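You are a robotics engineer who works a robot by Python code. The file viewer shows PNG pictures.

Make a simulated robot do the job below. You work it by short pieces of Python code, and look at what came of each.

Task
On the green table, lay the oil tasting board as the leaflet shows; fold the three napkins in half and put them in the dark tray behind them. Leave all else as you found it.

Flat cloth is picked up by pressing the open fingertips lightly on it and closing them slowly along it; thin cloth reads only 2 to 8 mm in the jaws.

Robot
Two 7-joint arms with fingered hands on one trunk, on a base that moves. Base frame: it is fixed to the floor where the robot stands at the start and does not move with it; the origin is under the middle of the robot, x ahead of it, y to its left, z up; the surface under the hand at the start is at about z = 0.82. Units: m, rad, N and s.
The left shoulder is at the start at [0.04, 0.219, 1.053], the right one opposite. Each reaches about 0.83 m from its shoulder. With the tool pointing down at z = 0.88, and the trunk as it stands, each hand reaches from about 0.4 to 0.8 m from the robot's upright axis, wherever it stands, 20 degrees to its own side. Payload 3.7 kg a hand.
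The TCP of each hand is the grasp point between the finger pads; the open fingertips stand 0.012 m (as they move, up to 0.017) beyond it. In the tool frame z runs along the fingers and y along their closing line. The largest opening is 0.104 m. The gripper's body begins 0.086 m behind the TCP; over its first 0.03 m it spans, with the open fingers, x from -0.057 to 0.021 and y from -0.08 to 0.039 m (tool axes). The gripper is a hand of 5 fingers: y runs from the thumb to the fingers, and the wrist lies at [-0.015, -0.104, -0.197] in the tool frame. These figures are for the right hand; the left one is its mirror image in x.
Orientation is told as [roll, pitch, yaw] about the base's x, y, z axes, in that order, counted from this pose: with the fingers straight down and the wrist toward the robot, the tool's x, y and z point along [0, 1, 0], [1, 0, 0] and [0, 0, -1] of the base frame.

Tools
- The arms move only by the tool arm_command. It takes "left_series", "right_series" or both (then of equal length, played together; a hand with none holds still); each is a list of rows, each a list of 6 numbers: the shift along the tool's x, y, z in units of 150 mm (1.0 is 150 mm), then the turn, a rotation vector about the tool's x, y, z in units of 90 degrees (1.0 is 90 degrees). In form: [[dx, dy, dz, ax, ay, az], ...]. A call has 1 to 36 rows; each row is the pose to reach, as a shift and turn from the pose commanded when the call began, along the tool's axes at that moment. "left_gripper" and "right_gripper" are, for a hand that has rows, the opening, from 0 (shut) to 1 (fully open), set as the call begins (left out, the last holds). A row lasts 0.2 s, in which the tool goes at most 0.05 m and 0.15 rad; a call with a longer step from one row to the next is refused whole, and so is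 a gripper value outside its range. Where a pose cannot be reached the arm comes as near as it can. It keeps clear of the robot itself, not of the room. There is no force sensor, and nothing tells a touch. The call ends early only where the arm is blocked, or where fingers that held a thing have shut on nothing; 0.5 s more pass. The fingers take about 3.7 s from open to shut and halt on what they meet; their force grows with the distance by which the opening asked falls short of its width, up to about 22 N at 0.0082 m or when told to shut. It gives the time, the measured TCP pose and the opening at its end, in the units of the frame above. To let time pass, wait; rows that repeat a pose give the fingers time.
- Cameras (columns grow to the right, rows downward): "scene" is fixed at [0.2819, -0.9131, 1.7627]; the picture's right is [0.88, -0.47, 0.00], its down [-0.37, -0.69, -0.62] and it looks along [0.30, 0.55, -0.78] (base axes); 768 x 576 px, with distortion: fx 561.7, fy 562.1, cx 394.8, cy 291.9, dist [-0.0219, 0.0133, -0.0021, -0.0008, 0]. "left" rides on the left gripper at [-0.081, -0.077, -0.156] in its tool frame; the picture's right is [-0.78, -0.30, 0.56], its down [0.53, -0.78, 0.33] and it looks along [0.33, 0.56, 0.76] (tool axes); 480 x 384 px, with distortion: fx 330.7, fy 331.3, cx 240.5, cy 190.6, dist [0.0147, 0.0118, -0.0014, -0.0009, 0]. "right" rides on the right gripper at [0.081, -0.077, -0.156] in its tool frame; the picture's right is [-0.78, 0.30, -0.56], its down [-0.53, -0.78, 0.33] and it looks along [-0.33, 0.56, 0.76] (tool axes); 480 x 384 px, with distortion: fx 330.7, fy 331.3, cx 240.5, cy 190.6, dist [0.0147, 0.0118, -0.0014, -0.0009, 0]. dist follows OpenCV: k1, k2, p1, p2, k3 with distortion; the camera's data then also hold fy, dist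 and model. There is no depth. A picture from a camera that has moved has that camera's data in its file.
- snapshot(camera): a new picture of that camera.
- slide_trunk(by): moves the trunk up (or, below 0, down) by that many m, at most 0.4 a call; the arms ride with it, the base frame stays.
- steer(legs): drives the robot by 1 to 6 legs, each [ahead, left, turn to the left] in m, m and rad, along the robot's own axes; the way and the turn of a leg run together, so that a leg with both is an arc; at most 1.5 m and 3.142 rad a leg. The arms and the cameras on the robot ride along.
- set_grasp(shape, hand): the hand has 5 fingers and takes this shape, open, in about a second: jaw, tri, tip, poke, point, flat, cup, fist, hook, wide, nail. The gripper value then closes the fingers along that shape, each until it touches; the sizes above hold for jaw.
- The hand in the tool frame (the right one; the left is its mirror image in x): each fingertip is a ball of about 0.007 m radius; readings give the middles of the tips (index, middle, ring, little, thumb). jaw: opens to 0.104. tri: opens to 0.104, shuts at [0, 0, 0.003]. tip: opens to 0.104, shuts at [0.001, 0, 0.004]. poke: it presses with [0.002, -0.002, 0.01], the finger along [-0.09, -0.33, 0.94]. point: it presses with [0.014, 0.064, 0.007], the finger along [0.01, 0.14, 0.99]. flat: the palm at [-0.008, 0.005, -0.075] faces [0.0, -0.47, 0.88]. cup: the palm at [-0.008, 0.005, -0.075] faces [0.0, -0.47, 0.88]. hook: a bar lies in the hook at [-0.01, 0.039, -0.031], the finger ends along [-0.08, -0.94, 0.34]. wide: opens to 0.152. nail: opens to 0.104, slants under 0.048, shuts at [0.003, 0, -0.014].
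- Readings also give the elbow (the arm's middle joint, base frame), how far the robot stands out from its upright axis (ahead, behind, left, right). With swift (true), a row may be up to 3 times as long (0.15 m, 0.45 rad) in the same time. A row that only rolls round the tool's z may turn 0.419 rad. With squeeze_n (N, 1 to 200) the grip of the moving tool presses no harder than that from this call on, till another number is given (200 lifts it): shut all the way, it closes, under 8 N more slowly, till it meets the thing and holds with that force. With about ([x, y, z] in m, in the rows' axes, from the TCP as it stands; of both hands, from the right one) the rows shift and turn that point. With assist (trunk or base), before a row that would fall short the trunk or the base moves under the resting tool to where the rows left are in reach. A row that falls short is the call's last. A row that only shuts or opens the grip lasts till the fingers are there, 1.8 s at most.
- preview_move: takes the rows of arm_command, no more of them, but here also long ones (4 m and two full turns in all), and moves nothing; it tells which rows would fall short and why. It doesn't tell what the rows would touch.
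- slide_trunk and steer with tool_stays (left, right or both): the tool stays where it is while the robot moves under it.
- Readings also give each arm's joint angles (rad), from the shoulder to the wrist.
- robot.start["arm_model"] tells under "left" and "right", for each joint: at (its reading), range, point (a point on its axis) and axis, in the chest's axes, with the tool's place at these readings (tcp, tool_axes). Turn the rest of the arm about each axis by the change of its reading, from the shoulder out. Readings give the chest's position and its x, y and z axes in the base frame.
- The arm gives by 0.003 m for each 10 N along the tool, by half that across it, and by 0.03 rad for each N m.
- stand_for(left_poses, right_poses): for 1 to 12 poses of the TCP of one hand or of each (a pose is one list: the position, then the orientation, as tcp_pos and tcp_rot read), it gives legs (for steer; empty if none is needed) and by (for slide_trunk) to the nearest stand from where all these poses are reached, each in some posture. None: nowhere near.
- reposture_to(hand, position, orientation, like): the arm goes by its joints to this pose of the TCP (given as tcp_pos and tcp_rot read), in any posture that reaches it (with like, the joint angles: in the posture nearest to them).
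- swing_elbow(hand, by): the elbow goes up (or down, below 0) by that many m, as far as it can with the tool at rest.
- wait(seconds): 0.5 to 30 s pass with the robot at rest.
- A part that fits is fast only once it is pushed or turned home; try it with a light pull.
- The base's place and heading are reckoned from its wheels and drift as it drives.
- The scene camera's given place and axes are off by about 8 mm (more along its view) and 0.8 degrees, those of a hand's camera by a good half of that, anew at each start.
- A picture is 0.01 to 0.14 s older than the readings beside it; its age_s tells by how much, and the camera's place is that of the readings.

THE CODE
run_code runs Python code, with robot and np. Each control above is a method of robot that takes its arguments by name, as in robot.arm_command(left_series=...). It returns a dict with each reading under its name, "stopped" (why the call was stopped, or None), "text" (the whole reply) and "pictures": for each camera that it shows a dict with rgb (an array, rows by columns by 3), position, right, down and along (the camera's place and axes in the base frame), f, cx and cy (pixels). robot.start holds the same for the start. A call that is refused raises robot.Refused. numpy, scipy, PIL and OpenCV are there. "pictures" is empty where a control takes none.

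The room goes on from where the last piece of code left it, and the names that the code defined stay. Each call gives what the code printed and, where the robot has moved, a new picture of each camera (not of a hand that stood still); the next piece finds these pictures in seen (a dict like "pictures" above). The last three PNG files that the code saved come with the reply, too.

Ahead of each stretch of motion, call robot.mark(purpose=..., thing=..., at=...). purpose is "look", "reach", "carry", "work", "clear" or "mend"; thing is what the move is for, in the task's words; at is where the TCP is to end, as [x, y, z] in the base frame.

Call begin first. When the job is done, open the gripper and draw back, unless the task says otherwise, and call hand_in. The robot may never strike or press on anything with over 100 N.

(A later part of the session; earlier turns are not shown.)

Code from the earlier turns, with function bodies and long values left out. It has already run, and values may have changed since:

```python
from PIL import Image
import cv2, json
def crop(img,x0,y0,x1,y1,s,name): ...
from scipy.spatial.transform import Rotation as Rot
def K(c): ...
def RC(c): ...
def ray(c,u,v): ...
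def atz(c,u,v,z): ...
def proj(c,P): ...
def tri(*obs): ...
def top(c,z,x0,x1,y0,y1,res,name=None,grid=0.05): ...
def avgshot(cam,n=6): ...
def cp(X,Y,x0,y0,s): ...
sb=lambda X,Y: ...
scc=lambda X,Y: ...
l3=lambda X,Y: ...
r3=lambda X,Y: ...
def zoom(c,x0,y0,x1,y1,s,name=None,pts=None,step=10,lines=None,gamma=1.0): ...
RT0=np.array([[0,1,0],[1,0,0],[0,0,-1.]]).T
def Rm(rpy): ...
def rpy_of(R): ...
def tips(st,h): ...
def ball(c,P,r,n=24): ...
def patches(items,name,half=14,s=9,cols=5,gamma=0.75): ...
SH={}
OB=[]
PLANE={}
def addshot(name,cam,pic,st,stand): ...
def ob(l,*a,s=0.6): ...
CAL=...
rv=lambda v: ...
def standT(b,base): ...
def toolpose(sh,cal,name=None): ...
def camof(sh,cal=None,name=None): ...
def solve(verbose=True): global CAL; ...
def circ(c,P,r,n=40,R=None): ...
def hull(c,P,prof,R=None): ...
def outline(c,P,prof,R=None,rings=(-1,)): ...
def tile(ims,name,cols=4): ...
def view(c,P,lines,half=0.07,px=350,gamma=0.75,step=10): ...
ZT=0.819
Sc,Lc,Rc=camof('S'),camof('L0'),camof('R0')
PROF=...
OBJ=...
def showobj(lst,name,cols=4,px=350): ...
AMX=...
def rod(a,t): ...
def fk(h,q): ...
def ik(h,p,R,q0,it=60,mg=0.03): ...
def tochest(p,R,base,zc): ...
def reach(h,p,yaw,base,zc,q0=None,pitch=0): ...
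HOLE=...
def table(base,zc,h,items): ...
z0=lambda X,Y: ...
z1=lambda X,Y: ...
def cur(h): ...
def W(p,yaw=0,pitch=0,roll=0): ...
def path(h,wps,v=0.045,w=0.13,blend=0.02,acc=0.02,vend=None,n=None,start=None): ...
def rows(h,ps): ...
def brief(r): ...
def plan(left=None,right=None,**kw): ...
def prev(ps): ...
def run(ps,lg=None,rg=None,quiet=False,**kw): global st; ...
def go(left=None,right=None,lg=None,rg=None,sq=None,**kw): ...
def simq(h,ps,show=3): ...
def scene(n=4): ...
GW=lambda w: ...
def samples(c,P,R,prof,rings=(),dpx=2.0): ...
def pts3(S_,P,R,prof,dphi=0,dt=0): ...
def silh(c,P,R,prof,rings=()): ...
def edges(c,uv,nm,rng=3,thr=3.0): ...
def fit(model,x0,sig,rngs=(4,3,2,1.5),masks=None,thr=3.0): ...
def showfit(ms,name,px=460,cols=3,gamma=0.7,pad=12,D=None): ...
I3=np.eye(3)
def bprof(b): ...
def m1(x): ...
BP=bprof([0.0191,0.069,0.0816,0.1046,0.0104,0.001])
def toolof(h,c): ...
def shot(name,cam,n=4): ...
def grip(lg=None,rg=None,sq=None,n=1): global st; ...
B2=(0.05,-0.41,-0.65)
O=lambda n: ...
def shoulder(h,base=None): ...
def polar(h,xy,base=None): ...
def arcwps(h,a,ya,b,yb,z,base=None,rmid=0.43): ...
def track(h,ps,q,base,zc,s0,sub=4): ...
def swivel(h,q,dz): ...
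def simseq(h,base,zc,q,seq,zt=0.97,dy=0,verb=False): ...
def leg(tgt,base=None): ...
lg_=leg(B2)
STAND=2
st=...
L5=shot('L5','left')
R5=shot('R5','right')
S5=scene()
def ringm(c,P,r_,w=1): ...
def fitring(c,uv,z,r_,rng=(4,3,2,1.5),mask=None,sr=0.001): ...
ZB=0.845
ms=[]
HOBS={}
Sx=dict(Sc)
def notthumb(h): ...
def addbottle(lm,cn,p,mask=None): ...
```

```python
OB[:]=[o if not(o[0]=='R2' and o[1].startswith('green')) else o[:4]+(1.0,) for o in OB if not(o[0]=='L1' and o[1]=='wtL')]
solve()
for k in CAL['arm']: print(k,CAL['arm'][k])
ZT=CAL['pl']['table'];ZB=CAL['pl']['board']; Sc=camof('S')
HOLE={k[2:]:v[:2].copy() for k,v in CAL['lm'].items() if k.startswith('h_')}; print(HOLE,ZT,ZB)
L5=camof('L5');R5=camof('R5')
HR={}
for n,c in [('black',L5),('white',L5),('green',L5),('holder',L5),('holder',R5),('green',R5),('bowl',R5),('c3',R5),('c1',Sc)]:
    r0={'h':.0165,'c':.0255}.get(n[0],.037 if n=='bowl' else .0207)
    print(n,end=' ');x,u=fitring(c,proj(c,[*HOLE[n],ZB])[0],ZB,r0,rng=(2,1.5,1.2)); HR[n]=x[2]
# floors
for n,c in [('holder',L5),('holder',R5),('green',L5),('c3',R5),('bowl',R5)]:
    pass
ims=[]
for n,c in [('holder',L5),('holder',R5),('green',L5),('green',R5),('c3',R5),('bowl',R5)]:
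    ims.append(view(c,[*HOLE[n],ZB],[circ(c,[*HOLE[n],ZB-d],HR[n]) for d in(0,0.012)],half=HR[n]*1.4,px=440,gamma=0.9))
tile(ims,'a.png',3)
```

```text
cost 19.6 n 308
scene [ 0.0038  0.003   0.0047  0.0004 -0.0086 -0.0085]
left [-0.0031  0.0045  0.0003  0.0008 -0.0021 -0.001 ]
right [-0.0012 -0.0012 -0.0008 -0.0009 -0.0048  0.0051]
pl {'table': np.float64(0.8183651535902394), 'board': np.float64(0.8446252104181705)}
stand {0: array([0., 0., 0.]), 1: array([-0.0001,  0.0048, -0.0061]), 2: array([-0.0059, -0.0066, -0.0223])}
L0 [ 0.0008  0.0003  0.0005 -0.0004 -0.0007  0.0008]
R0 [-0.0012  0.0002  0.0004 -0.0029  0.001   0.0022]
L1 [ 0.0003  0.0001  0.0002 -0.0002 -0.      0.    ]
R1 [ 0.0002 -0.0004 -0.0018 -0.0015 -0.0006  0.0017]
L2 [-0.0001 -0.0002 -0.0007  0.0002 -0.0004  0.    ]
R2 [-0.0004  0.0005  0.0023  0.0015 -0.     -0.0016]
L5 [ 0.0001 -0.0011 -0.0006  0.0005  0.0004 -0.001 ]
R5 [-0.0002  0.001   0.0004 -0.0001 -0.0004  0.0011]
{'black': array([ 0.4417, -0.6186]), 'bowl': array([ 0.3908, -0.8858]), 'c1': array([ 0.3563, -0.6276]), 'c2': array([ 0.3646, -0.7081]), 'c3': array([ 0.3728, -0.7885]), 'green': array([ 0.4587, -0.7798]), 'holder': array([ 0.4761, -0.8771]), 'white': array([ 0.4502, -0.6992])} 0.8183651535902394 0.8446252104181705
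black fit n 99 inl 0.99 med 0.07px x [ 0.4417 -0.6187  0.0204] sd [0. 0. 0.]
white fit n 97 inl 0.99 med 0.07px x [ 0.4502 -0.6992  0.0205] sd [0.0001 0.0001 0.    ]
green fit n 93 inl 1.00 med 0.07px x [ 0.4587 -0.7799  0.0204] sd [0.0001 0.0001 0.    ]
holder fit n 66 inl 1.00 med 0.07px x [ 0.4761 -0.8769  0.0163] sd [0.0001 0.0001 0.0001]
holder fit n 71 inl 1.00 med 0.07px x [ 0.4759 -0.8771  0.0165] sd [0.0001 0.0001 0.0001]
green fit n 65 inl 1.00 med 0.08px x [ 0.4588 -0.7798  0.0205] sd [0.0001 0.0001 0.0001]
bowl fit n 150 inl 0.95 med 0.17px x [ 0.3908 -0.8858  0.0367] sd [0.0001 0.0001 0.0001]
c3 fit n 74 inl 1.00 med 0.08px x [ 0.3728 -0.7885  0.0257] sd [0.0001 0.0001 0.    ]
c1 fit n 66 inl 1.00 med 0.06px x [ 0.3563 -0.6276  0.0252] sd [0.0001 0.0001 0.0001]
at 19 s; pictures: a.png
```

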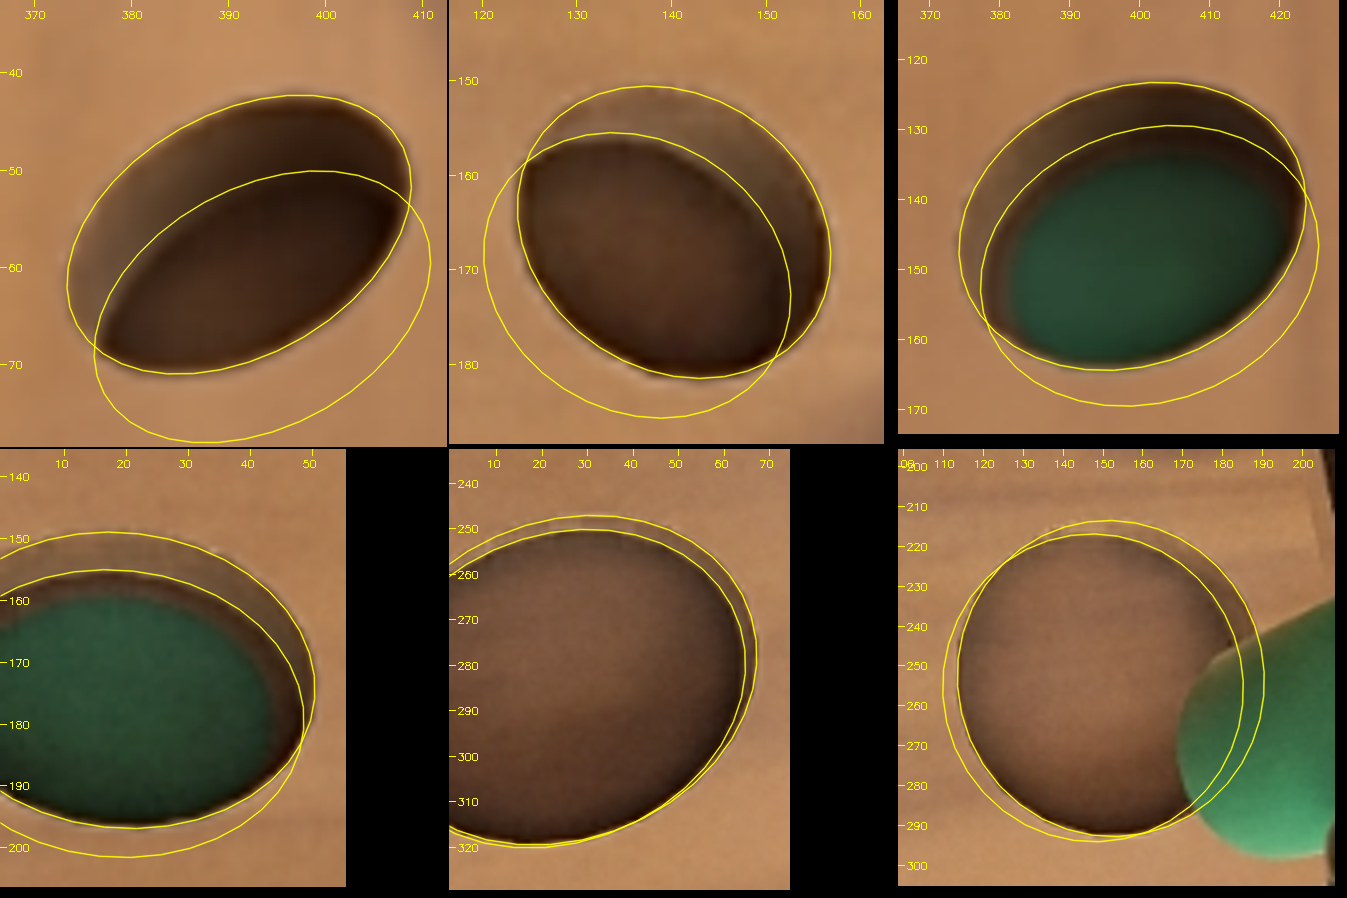

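```python
HR.update(black=.0205,white=.0205,green=.0205,c1=.0255,c2=.0255,c3=.0255,holder=.0164,bowl=.0367); ZH=ZB-0.014
def sT(): return standT(CAL['stand'].get(STAND,np.zeros(3)),st['robot x, y, heading'])
def cur(h):
    Rz,t=sT(); return Rz@np.array(st[h+'_tcp_pos'])+t,Rz@Rm(st[h+'_tcp_rot'])
def wbase():
    b=np.array(st['robot x, y, heading']); return b+CAL['stand'].get(STAND,np.zeros(3))
def told(p):
    Rz,t=sT(); return [round(float(v),4) for v in Rz.T@(np.array(p)-t)]
def shoulder(h,base=None):
    base=wbase() if base is None else base
    return np.array(base[:2])+(rv([0,0,base[2]])@[0.04,0.219 if h=='left' else -0.219,0])[:2]
def shot(name,cam,n=4):
    c=avgshot(cam,n); addshot(name,cam,c,st,STAND); p,R=toolof(cam,c); SH[name]['tcp'],SH[name]['R']=p,R
    st[cam+'_tcp_pos']=list(p); st[cam+'_tcp_rot']=list(rpy_of(R))
    return cam_(name)
def cam_(name):
    c=camof(name); c['tcp'],c['R']=toolpose(SH[name],CAL,name); c['name']=name; return c
def simq(h,ps):
    T=track(h,ps,np.array(st[h+'_joint angles']),wbase(),st['chest position'][2],cur(h)); Q=np.array([t[0] for t in T])
    print('sim',h,'n',len(ps),'err %.4f'%max(t[1] for t in T),'min elbow z %.2f'%min(t[2][2] for t in T),'lim %.2f'%min((Q-AMX[h]['lo']).min(),(AMX[h]['hi']-Q).min()),'end',Q[-1].round(2),T[-1][2].round(2)); return T
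def mark(purpose,thing,at): robot.mark(purpose=purpose,thing=thing,at=told(at))
UP=RT0.T  # object axes in the tool frame for an upright thing under a hand pointing down
def held(c,x): return c['tcp']+c['R']@x[:3], c['R']@rv([x[3],x[4],0])@UP
def thumbmask(c,h,st_):
    base=notthumb(h); t=np.array(st_[h+'_fingertips'][4]); segs=[(t,0.0095),(t+[0,0.001,-0.01],0.011),(t+[0,0.001,-0.02],0.012),(t+[0,0,-0.03],0.012),(t+[0,-0.002,-0.045],0.012)]
    uvs=[(proj(c,c['tcp']+c['R']@p)[0],r_*c['f']/((c['tcp']+c['R']@p-c['position'])@c['along'])) for p,r_ in segs]
    return lambda uv:base(uv)&np.all([np.linalg.norm(uv-u,axis=1)>r_ for u,r_ in uvs],0)
def inhand(c,h,prof,x0,rings=(),sig=(.003,.003,.001,.04,.04),rngs=(4,3,2,1.5),thr=3):
    return fit(lambda x:[(c,*held(c,x),prof,rings)],x0,sig,rngs,masks=[thumbmask(c,h,st)],thr=thr)
L5=cam_('L5');R5=cam_('R5')
xl=inhand(L5,'left',BP,[0,0,0.0577,0,0],(-2,)); xr=inhand(R5,'right',BP,[0,0,0.058,0,0],(-2,))
S5=dict(Sc,rgb=S5['rgb'])
showfit([(L5,*held(L5,xl),BP,(-2,)),(R5,*held(R5,xr),BP,(-2,)),(S5,*held(L5,xl),BP,())],'a.png')
print(wbase(),shoulder('left'),shoulder('right'))
```

```text
fit n 108 inl 0.98 med 0.12px x [-0.0003 -0.001   0.0578  0.0007 -0.0063] sd [0.0001 0.0002 0.0006 0.0029 0.002 ]
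fit n 119 inl 0.94 med 0.24px x [-0.0006 -0.0006  0.0574  0.0096  0.0036] sd [0.0002 0.0002 0.0006 0.003  0.0022]
[ 0.0491 -0.4164 -0.6333] [ 0.2109 -0.2635] [-0.0483 -0.6166]
at 19 s; pictures: a.png
```

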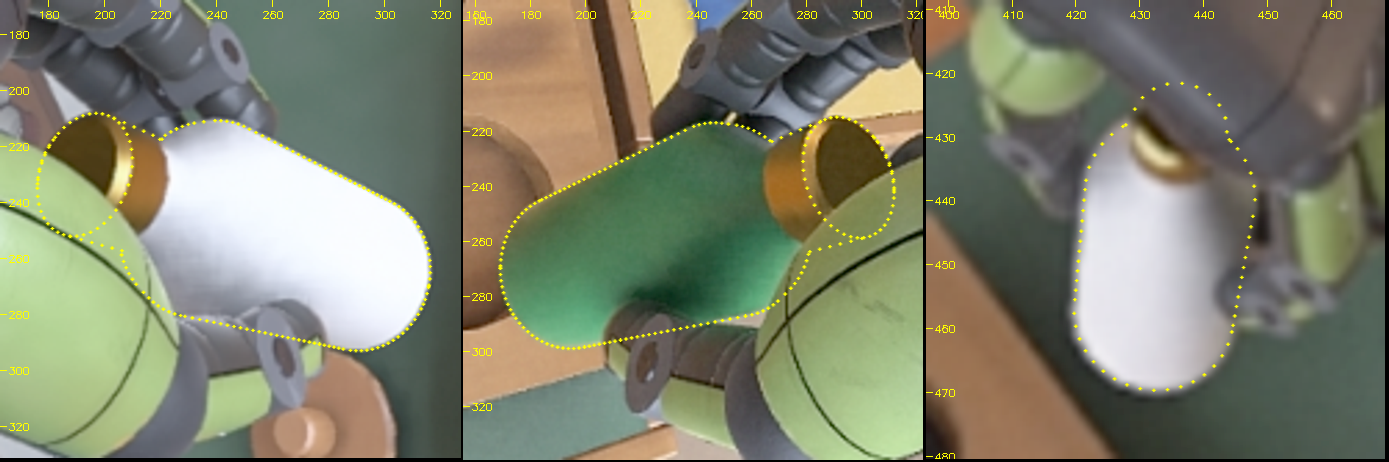

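```python
def pose_for(x,base,yaw):
    R=Rm([0,0,yaw])@rv([x[3],x[4],0]).T; return (np.array(base,float)-R@x[:3],R)
def outside(c,P,R,prof,mg=1.5):
    hl=hull(c,P,prof,R).astype(np.float32)
    return lambda uv:np.array([cv2.pointPolygonTest(hl,(float(a),float(b)),True)<-mg for a,b in uv])
def seehole(c,h,names,x,prof,zb=None,HH=None,rr_=None,rngs=(5,3,2,1.5),extra=None):
    """common 3D offset of the named holes in this picture"""
    zb=ZB if zb is None else zb
    om=outside(c,*held(c,x),prof) if x is not None else (lambda uv:np.ones(len(uv),bool)); tm=thumbmask(c,h,st); mk=lambda uv:om(uv)&tm(uv)&(extra(uv) if extra else True)
    names=[n for n in names if len(silh(*ringm(c,[*HOLE[n],zb],HR[n])[:5])[0])>8]
    md=lambda d:[ringm(c,np.r_[HOLE[n],zb]+d[:3]+np.cross([0,0,d[3]],np.r_[HOLE[n]-HOLE[names[0]],0]),HR[n]) for n in names]
    d=fit(md,[0,0,0,0],[.003,.003,.002,.005],rngs,masks=[mk]*len(names),thr=2); return d,md(d)
def showall(c,ms,name,box=None,s=3,gamma=0.75):
    box=box or (0,0,c['rgb'].shape[1],c['rgb'].shape[0]); im=zoom(c,*box,s,gamma=gamma,step=20); x0,y0=max(0,int(box[0])),max(0,int(box[1]))
    for m in ms:
        for p in silh(*m[:5])[1]: cv2.circle(im,tuple(int(v) for v in (p-[x0,y0]+0.5)*s*16),16,(255,255,0),-1,cv2.LINE_AA,4)
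    if name: Image.fromarray(im).save(name)
    return im
YW=-0.98
tg=pose_for(xl,[*HOLE['white'],ZB+0.010],YW)
mark('carry','white oil bottle',tg[0]-[0,0,0.024])
go(left=[(tg[0]+[0,0,0.04],tg[1]),tg],v=0.035,vend=0.008,blend=0.012)
L6=shot('L6','left');S6=scene()
xl=inhand(L6,'left',BP,xl,(-2,),rngs=(2,1.5))
d,ms=seehole(L6,'left',['white','green','black','c2','c3','c1','holder'],xl,BP)
b,Rb=held(L6,xl); print('base',b,'axis',Rb[:,2],'hole',np.r_[HOLE['white'],ZB]+d[:3])
showall(L6,ms+[(L6,b,Rb,BP,())],'a.png',(160,60,480,384),3.5)
showall(S6,[(S6,b-d[:3],Rb,BP,()),ringm(S6,[*HOLE['white'],ZB],HR['white'])],'b.png',(380,470,470,560),7)
```

```text
preview 7 rows: ['every row is in reach']
t 20.9 stopped None base [0.0551, -0.4097, -0.611] chest z 1.1723
  left [0.4604, -0.6849, 0.9125] [0.007, -0.002, -0.957] w 0.0284 q [1.354, 0.463, -1.52, 1.876, 0.785, -1.288, 1.145] el [0.5193, -0.317, 1.111]
  right [0.3785, -0.8691, 0.9847] [0.004, 0.0, -0.515] w 0.0295 q [1.461, 0.885, -1.393, 1.915, -2.129, 1.292, -2.171] el [0.0029, -0.9249, 1.1529]
["left joints allow a turn about the tool's z of: [3.316, -2.269]"]
fit n 113 inl 0.98 med 0.12px x [-0.0002 -0.0011  0.0578  0.0052 -0.0108] sd [0.0001 0.0002 0.0006 0.0032 0.0021]
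fit n 580 inl 0.98 med 0.13px x [0.0016 0.0014 0.0015 0.0036] sd [0.     0.     0.0001 0.0003]
base [ 0.4491 -0.6996  0.8544] axis [0.0062 0.0009 1.    ] hole [ 0.4518 -0.6978  0.8461]
at 21 s; pictures: scene, left, a.png, b.png
```

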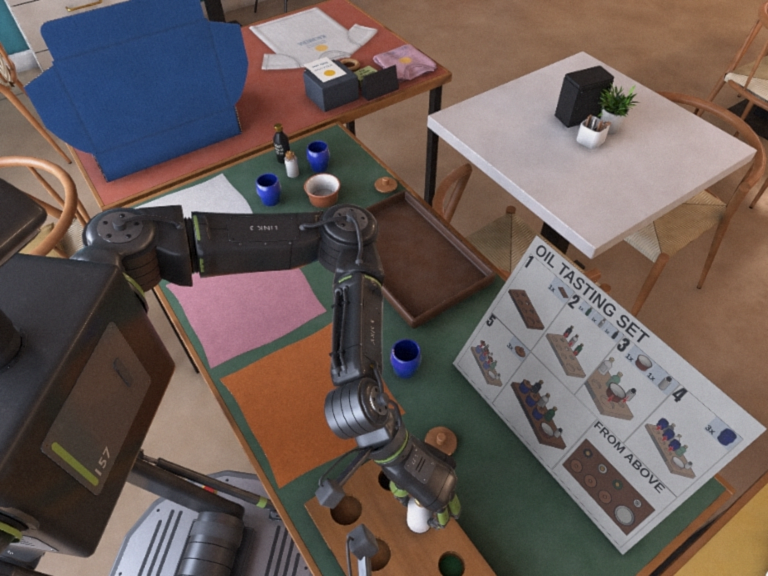

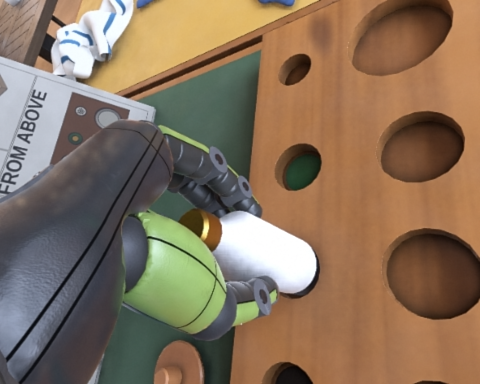

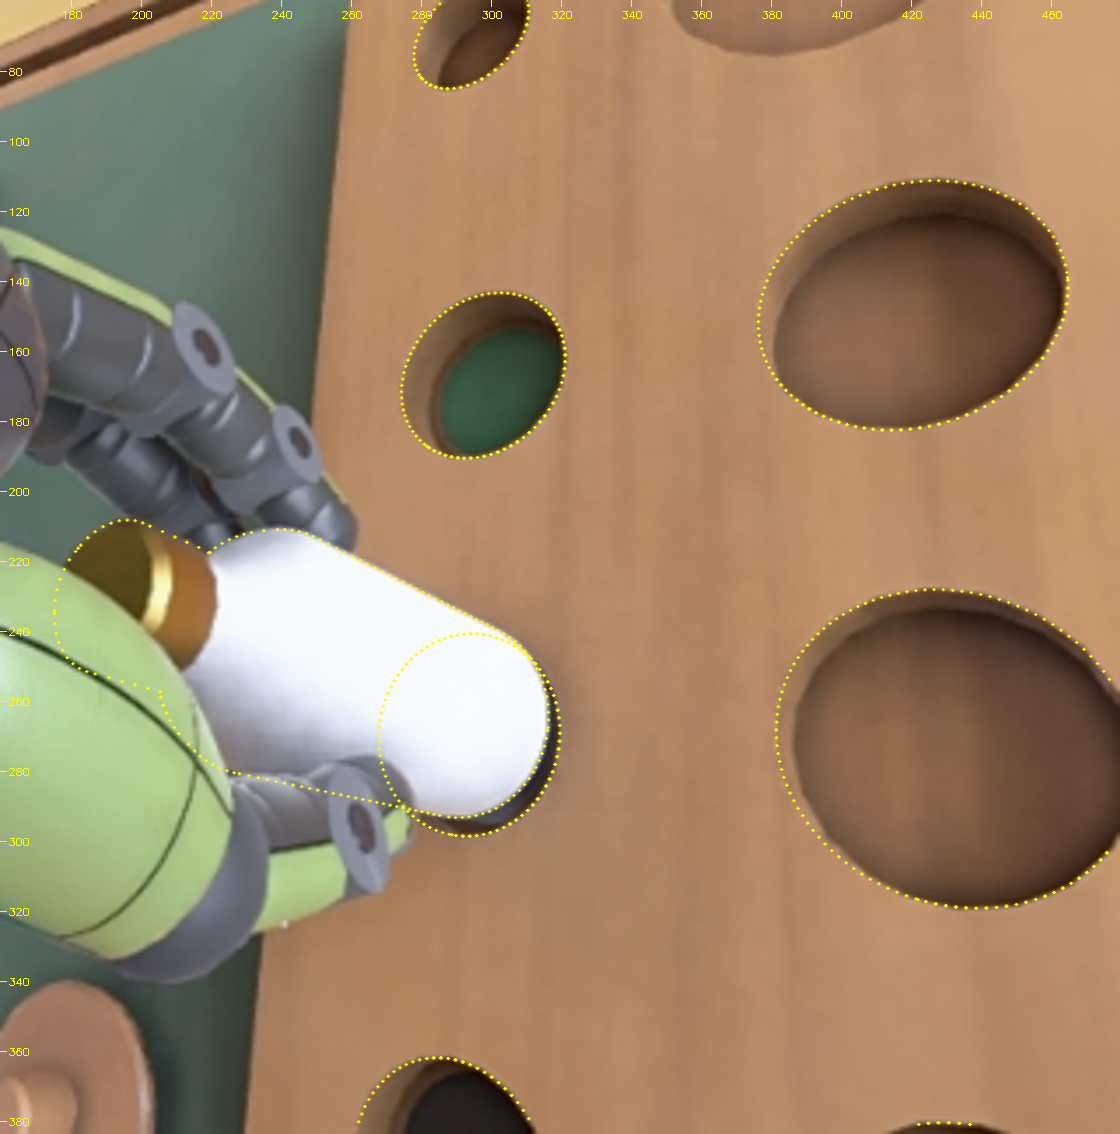

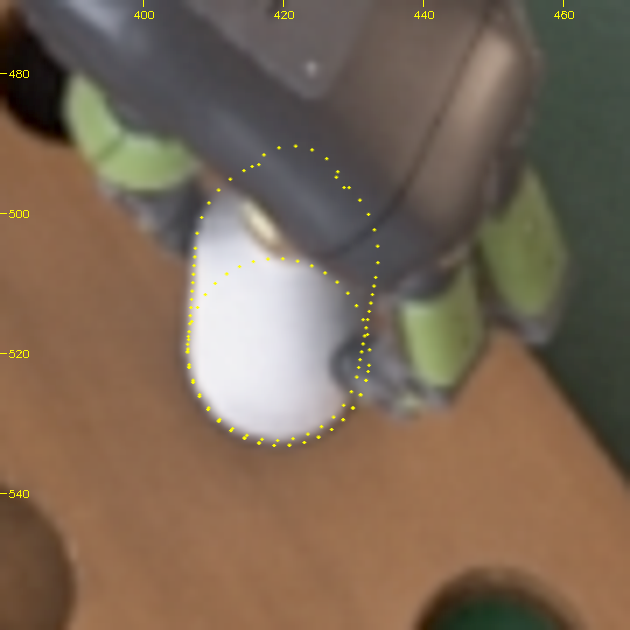

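```python
hp=np.r_[HOLE['white'],ZB]+d[:3]
go(left=[pose_for(xl,hp+[0,0,0.004],YW),pose_for(xl,hp+[0,0,0.0015],YW)],v=0.005,acc=0.005,blend=0)
L7=shot('L7','left');S7=scene()
xl=inhand(L7,'left',BP,xl,(-2,),rngs=(2,1.5))
d,ms=seehole(L7,'left',['white','green','black','c2','c3','c1','holder'],xl,BP)
b,Rb=held(L7,xl); print('base',b,'axis',Rb[:,2],'hole',np.r_[HOLE['white'],ZB]+d[:3])
tile([showall(L7,[],None,(250,220,340,310),6),showall(S7,[(S7,b-d[:3],Rb,BP,()),ringm(S7,[*HOLE['white'],ZB],HR['white'])],None,(395,495,445,545),10.8)],'a.png',2)
```

```text
preview 3 rows: ['every row is in reach']
t 21.8 stopped None base [0.0551, -0.4097, -0.611] chest z 1.1723
  left [0.4635, -0.6833, 0.9049] [0.007, -0.002, -0.955] w 0.0284 q [1.34, 0.469, -1.525, 1.871, 0.77, -1.274, 1.141] el [0.5191, -0.314, 1.1071]
  right [0.3785, -0.869, 0.9847] [0.004, 0.0, -0.517] w 0.0295 q [1.461, 0.885, -1.393, 1.915, -2.129, 1.292, -2.171] el [0.0029, -0.9249, 1.1529]
["left joints allow a turn about the tool's z of: [3.316, -2.269]"]
fit n 113 inl 0.97 med 0.12px x [-0.0002 -0.0011  0.058   0.006  -0.0112] sd [0.0001 0.0002 0.0006 0.0031 0.002 ]
fit n 611 inl 0.99 med 0.13px x [0.0015 0.0012 0.0017 0.0033] sd [0.     0.     0.0001 0.0003]
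base [ 0.4522 -0.6979  0.847 ] axis [0.0068 0.0008 1.    ] hole [ 0.4517 -0.6981  0.8463]
at 22 s; pictures: scene, left, a.png
```

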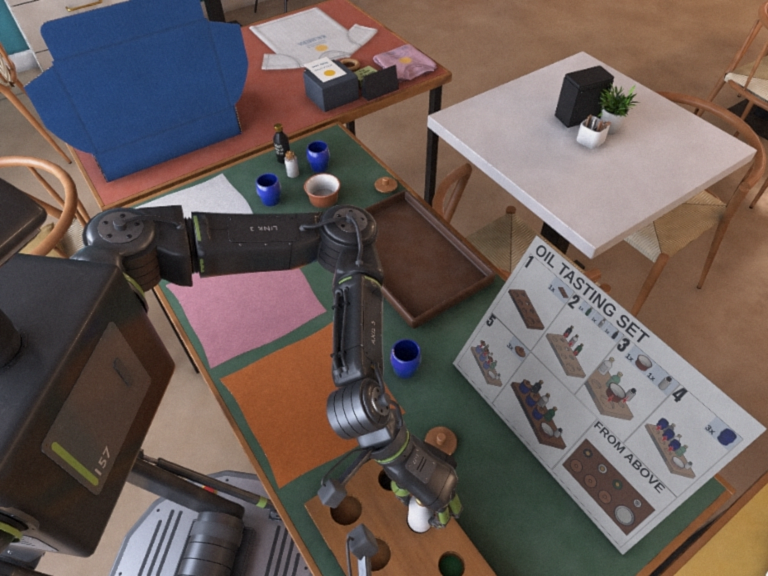

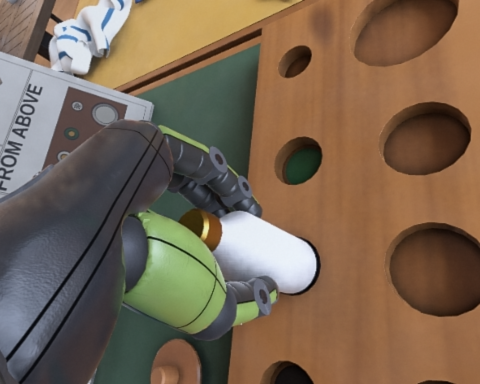

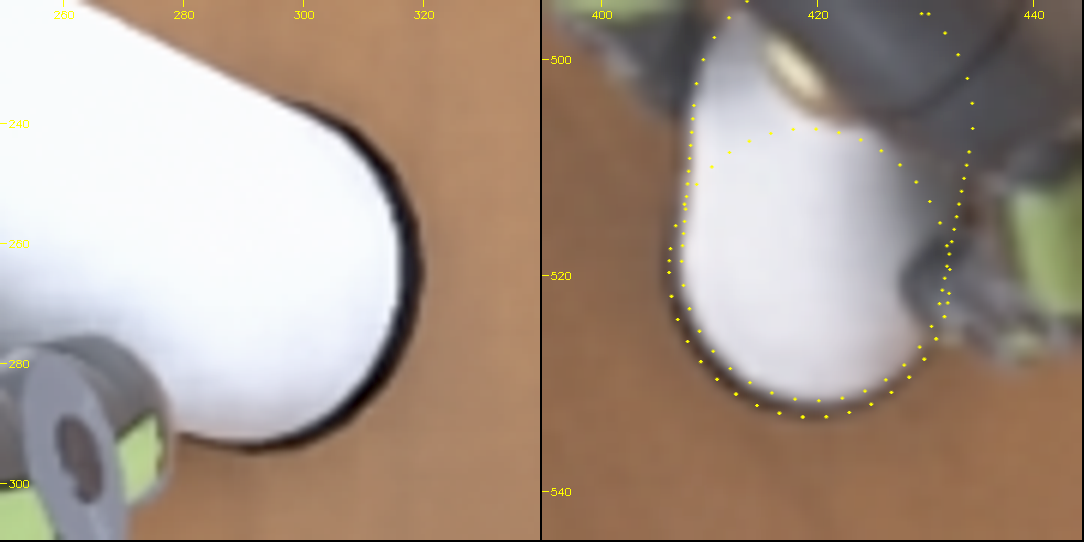

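```python
hp=np.r_[HOLE['white'],ZB]+d[:3]
go(left=[pose_for(xl,hp+[0,0,-0.0142],YW)],v=0.007,acc=0.005,vend=0.003)
L8=shot('L8','left')
x2=inhand(L8,'left',BP,xl,(-2,),rngs=(2,1.5))
d,ms=seehole(L8,'left',['white','green','black','c2','c3','c1','holder'],xl,BP)
b,Rb=held(L8,x2); print('base',b,'axis',Rb[:,2],'hole',np.r_[HOLE['white'],ZB]+d[:3])
if b[2]<ZB+d[2]-0.011:
    mark('clear','white oil bottle',cur('left')[0])
    grip(lg=GW(0.062))
    L9=shot('L9','left'); x3=inhand(L9,'left',BP,x2,(-2,),rngs=(3,2,1.5)); print(held(L9,x3))
    showall(L9,[(L9,*held(L9,x3),BP,())],'a.png',(160,160,360,340),4)
```

```text
preview 4 rows: ['every row is in reach']
t 23.1 stopped None base [0.0551, -0.4097, -0.611] chest z 1.1723
  left [0.462, -0.6833, 0.8921] [0.019, -0.006, -0.963] w 0.0288 q [1.318, 0.463, -1.543, 1.862, 0.733, -1.262, 1.141] el [0.5168, -0.315, 1.1]
  right [0.3784, -0.8689, 0.9849] [0.004, 0.0, -0.515] w 0.0295 q [1.459, 0.885, -1.393, 1.915, -2.129, 1.292, -2.171] el [0.0029, -0.9249, 1.1529]
["left joints allow a turn about the tool's z of: [3.316, -2.269]"]
fit n 88 inl 0.93 med 0.20px x [-0.0005 -0.0012  0.0578  0.0056 -0.0197] sd [0.0002 0.0003 0.0007 0.0039 0.0032]
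fit n 566 inl 0.98 med 0.13px x [0.0015 0.001  0.002  0.0038] sd [0.     0.     0.     0.0003]
base [ 0.4512 -0.698   0.8344] axis [0.0018 0.0019 1.    ] hole [ 0.4518 -0.6982  0.8466]
t 24.6 stopped None base [0.055, -0.4097, -0.611] chest z 1.1723
  left [0.4621, -0.6831, 0.8911] [0.019, -0.004, -0.963] w 0.0641 q [1.316, 0.463, -1.545, 1.861, 0.733, -1.26, 1.141] el [0.5168, -0.315, 1.1]
  right [0.3785, -0.869, 0.9848] [0.004, 0.0, -0.515] w 0.0292 q [1.461, 0.885, -1.393, 1.915, -2.129, 1.292, -2.171] el [0.0029, -0.9249, 1.1529]
["left joints allow a turn about the tool's z of: [3.316, -2.269]"]
left [[-0.0077, 0.0379, 0.0044], [0.0086, 0.0396, 0.0035], [0.0248, -0.0065, -0.0563], [0.0371, -0.0088, -0.0632], [0.0, -0.0404, 0.0034]]
fit n 113 inl 0.92 med 0.14px x [-0.0001 -0.0006  0.0561 -0.0035 -0.0133] sd [0.0001 0.0001 0.0003 0.0026 0.0018]
(array([ 0.4518, -0.698 ,  0.8348]), array([[ 0.5508,  0.8346, -0.0079],
       [-0.8346,  0.5508,  0.0045],
       [ 0.008 ,  0.0041,  1.    ]]))
at 25 s; pictures: scene, left, a.png
```

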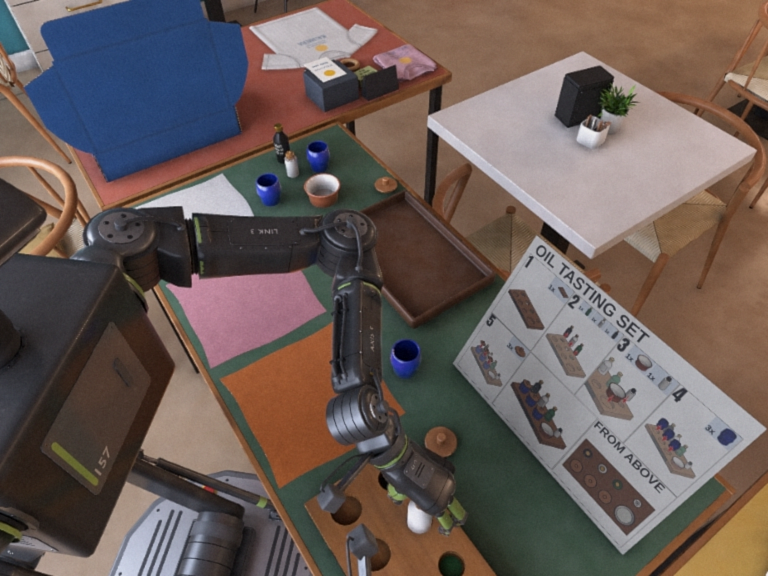

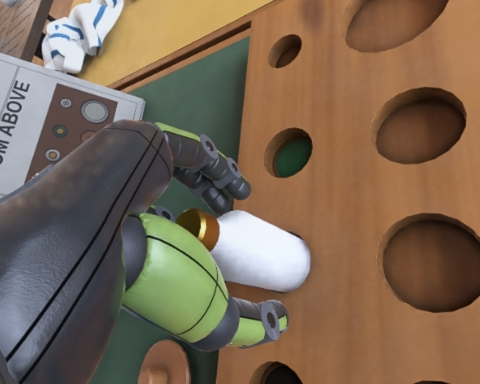

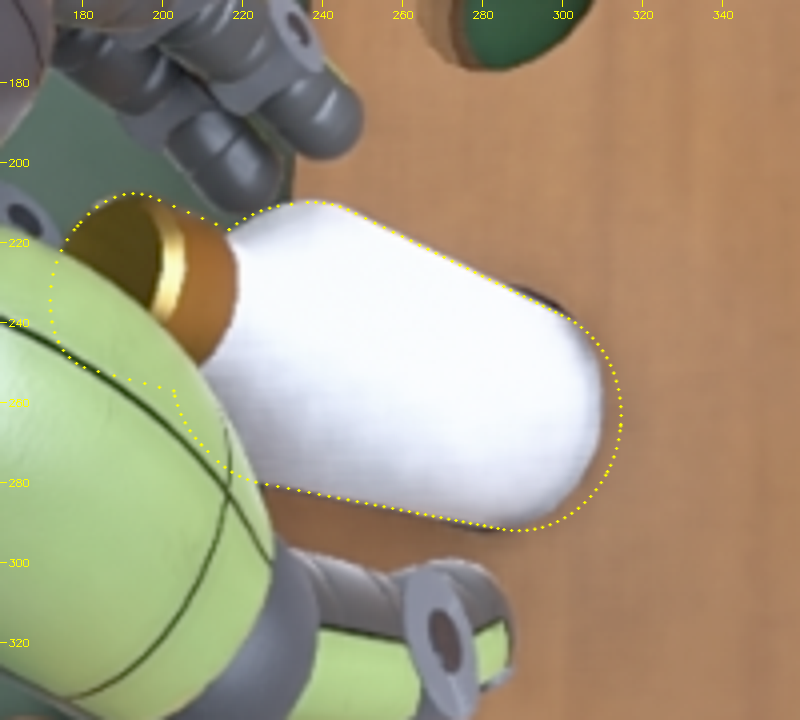

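```python
def refit_scene(n,S_,rings=()):
    k,p=OBJ[n]; x=fit(lambda x:[(S_,np.r_[x,ZT],I3,PROF[k],rings)],p,[.003,.003],(2,1.5,1.2)); OBJ[n]=(k,x); return x
S7=scene(6); refit_scene('black',S7)
def sweep(h,xy,yaw,zend,zt=0.975,R=None,zt0=None,rmid=0.43):
    p0,R0_=cur(h); y0=rpy_of(R0_)[2]; zt0=zt0 or zt
    wp=[(np.r_[p0[:2],zt0],R0_)]+arcwps(h,p0,y0,xy,yaw,zt,rmid=rmid)
    R=Rm([0,0,yaw]) if R is None else R
    wp.append((np.r_[xy[:2],max(zt,zend)],R))
    if zend<zt-1e-4: wp.append((np.r_[xy[:2],zend],R))
    return wp
YB=0.80; YG=-0.36
pl=path('left',sweep('left',O('black'),YB,0.955,zt=0.98),vend=0.015); simq('left',pl)
tg=pose_for(xr,[*HOLE['green'],ZB+0.008],YG)
pr=path('right',[(tg[0]+[0,0,0.05],tg[1]),tg],v=0.03,vend=0.008,blend=0.012); simq('right',pr)
k0=8; pr=[cur('right')]*k0+pr; pr+= [pr[-1]]*(len(pl)-len(pr))
ps={'left':pl,'right':pr}
mark('reach','black oil bottle',[*O('black'),0.878])
if prev(ps): run(ps)
L10=shot('L10','left');R10=shot('R10','right')
xk=fit(lambda x:[(L10,x,I3,BP,(-2,))],[*O('black'),ZT],[.004,.004,.002],(6,4,3,2,1.5),masks=[thumbmask(L10,'left',st)])
xr=inhand(R10,'right',BP,xr,(-2,),rngs=(2,1.5))
d,ms=seehole(R10,'right',['green','black','c2','c3','c1','holder','bowl'],xr,BP)
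b,Rb=held(R10,xr); print('base',b,'axis',Rb[:,2],'hole',np.r_[HOLE['green'],ZB]+d[:3])
showall(R10,ms+[(R10,b,Rb,BP,())],'a.png',(0,100,340,384),3)
showfit([(L10,xk,I3,BP,(-2,))],'b.png')
```

```text
fit n 47 inl 0.83 med 0.30px x [0.6101 0.2706] sd [0.0003 0.0007]
sim left n 28 err 0.0002 min elbow z 1.10 lim 0.24 end [ 1.54  2.04 -1.66  0.9   1.43 -0.88  0.38] [0.28 0.05 1.17]
sim right n 9 err 0.0001 min elbow z 1.11 lim 0.55 end [ 1.35  0.51 -1.5   1.71 -2.32  1.19 -2.11] [ 0.09 -0.89  1.11]
preview 28 rows: ['every row is in reach']
t 31.4 stopped None base [0.0551, -0.4097, -0.611] chest z 1.1723
  left [0.5951, 0.2904, 0.9537] [-0.002, -0.002, 0.822] w 0.0641 q [1.548, 2.079, -1.653, 0.951, 1.403, -0.881, 0.398] el [0.267, 0.0611, 1.1739]
  right [0.4735, -0.763, 0.9099] [-0.006, -0.011, -0.339] w 0.0277 q [1.351, 0.513, -1.492, 1.709, -2.314, 1.185, -2.119] el [0.11, -0.8849, 1.1119]
["left joints allow a turn about the tool's z of: [0.698, -1.222]", "right joints allow a turn about the tool's z of: [2.269, -0.524]"]
fit n 46 inl 0.65 med 0.56px x [0.6082 0.2709 0.818 ] sd [0.0001 0.0004 0.0008]
fit n 118 inl 0.92 med 0.16px x [-0.0006 -0.0003  0.0576 -0.0015  0.0055] sd [0.0002 0.0001 0.0005 0.0027 0.0021]
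fit n 94 inl 0.98 med 0.12px x [-0.0016 -0.0032  0.0007 -0.0013] sd [0.     0.0002 0.0004 0.0019]
base [ 0.4594 -0.7797  0.8524] axis [-0.0106  0.0042  0.9999] hole [ 0.4571 -0.783   0.8454]
at 31 s; pictures: scene, right, left, a.png, b.png
```

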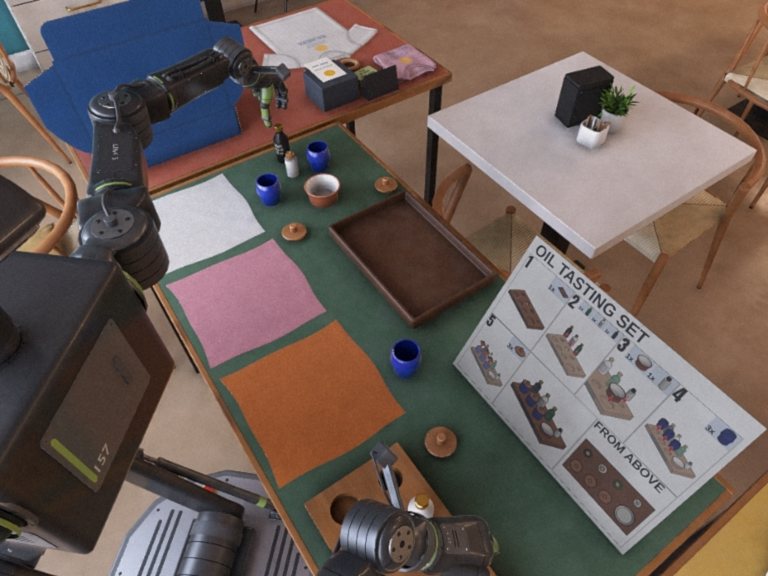

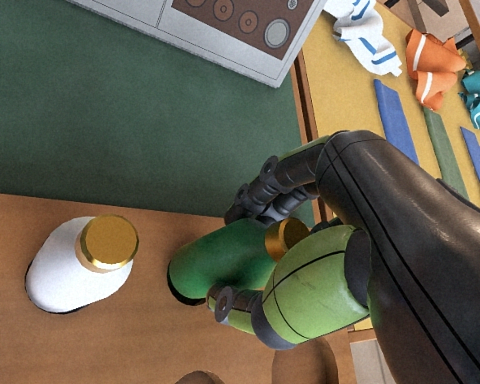

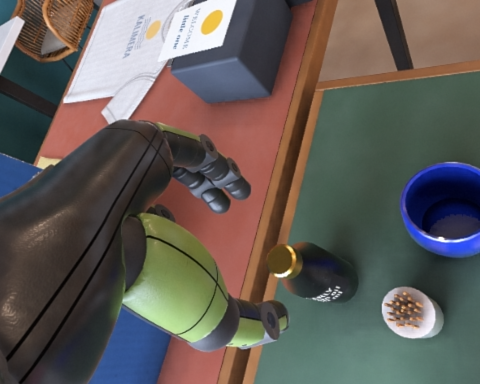

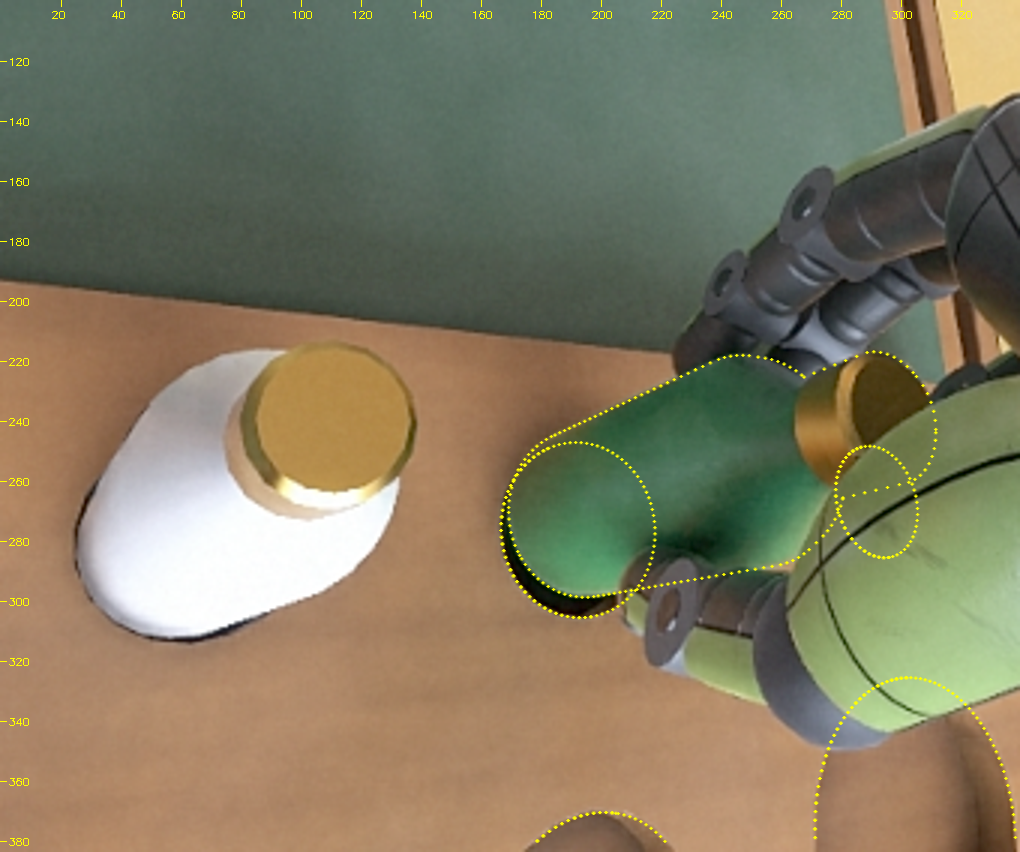

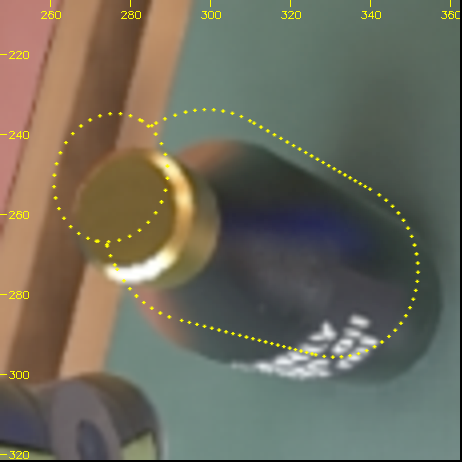

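```python
def coarse(c,P,prof,rings=(),mask=None,rad=0.015,R=I3):
    P=np.array(P,float); S_,uv,nm=silh(c,P,R,prof,rings); X=pts3(S_,P,R,prof)
    f=cv2.GaussianBlur((c['rgb']/255.)**0.6*255,(0,0),1.0); gx=cv2.Sobel(f,cv2.CV_64F,1,0)/8; gy=cv2.Sobel(f,cv2.CV_64F,0,1)/8; best=(-1,None)
    ok=np.ones(len(uv),bool) if mask is None else mask(uv)
    for dx in np.arange(-rad,rad+1e-6,0.001):
        for dy in np.arange(-rad,rad+1e-6,0.001):
            u=np.rint(proj(c,X[ok]+[dx,dy,0])).astype(int); u[:,0]=u[:,0].clip(0,f.shape[1]-1);u[:,1]=u[:,1].clip(0,f.shape[0]-1)
            g=np.linalg.norm(gx[u[:,1],u[:,0]]*nm[ok,:1]+gy[u[:,1],u[:,0]]*nm[ok,1:],axis=1); s=np.sqrt(np.minimum(g,12)).mean()
            if s>best[0]: best=(s,P+[dx,dy,0])
    return best[1]
def locate(c,h,P,prof,rings=(),sz=0.002):
    m=thumbmask(c,h,st); p=coarse(c,P,prof,rings,m)
    return fit(lambda x:[(c,x,I3,prof,rings)],p,[.004,.004,sz],(3,2,1.5),masks=[m],thr=2)
xk=locate(L10,'left',[*O('black'),ZT],BP,(-2,))
showfit([(L10,xk,I3,BP,(-2,)),(S7,np.r_[O('black'),ZT],I3,BP,())],'b.png')
```

```text
fit n 127 inl 0.83 med 0.26px x [0.604  0.2642 0.8187] sd [0.     0.0002 0.0004]
at 31 s; pictures: b.png
```

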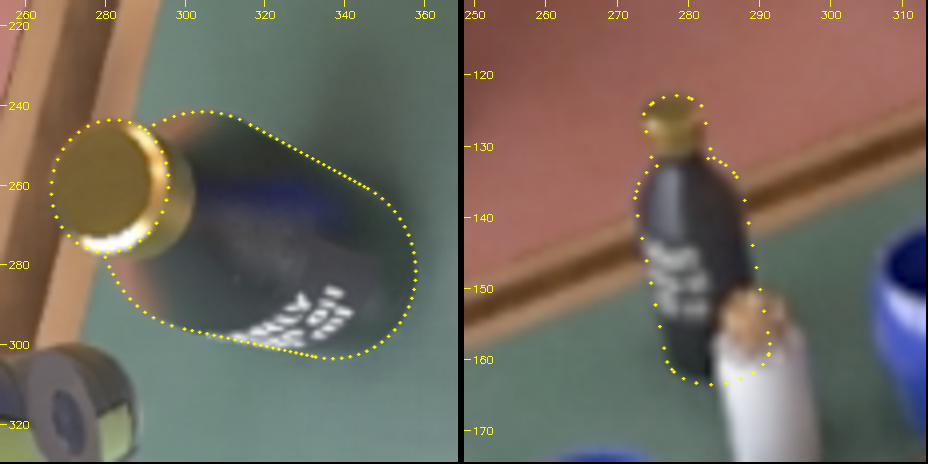

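```python
def insert_path(h,x,hp,yaw,depth,gap=0.003):
    p0,R0_=cur(h); a=pose_for(x,hp+[0,0,gap],yaw); dr=Rot.from_matrix(a[1]@R0_.T).as_rotvec(); ps=[]
    for s,sz in((0.6,0.2),(1,0.6),(1,1)): ps.append((np.r_[p0[:2]+(a[0]-p0)[:2]*s,p0[2]+(a[0][2]-p0[2])*sz],rv(dr*s)@R0_))
    for s in(0.22,0.5,0.78,0.94,1): ps.append((a[0]-[0,0,(gap+depth)*s],a[1]))
    return ps
hp=np.r_[HOLE['green'],ZB]+d[:3]
pr=insert_path('right',xr,hp,YG,0.012)
pl=path('left',[W([xk[0],xk[1],0.94],YB),W([xk[0],xk[1],xk[2]+0.058],YB)],v=0.025,acc=0.012,vend=0.006,blend=0.004,n=len(pr))
ps={'left':pl,'right':pr}
mark('carry','green oil bottle',pr[-1][0])
if prev(ps): run(ps)
L11=shot('L11','left');R11=shot('R11','right')
xk2=fit(lambda x:[(L11,x,I3,BP,(-2,))],xk,[.004,.004,.001],(3,2,1.5),masks=[thumbmask(L11,'left',st)],thr=2); print('in tool',L11['R'].T@(xk2-L11['tcp']))
x2=inhand(R11,'right',BP,xr,(-2,),rngs=(2,1.5)); b,Rb=held(R11,x2); print('base',b,'axis',Rb[:,2],'hole',hp)
showfit([(L11,xk2,I3,BP,(-2,)),(R11,b,Rb,BP,(-2,))],'a.png',px=560)
```

```text
preview 8 rows: ['every row is in reach']
t 33.5 stopped None base [0.055, -0.4097, -0.611] chest z 1.1723
  left [0.5957, 0.2843, 0.8767] [0.0, 0.0, 0.832] w 0.0641 q [1.691, 2.051, -1.963, 0.929, 1.407, -0.707, 0.482] el [0.276, 0.0582, 1.15]
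  right [0.4718, -0.7666, 0.892] [-0.005, -0.002, -0.339] w 0.0274 q [1.323, 0.517, -1.508, 1.688, -2.332, 1.154, -2.124] el [0.108, -0.885, 1.1039]
["left joints allow a turn about the tool's z of: [0.524, -1.047]", "right joints allow a turn about the tool's z of: [2.269, -0.524]"]
fit n 126 inl 0.83 med 0.24px x [0.604  0.2648 0.8197] sd [0.     0.0001 0.0002]
in tool [0.0006 0.0001 0.0572]
fit n 102 inl 0.89 med 0.23px x [-0.0003 -0.0007  0.0573  0.0032  0.0056] sd [0.0002 0.0002 0.0005 0.0028 0.0023]
base [ 0.4572 -0.7826  0.835 ] axis [ 0.0016 -0.0008  1.    ] hole [ 0.4571 -0.783   0.8454]
at 33 s; pictures: scene, right, left, a.png
```

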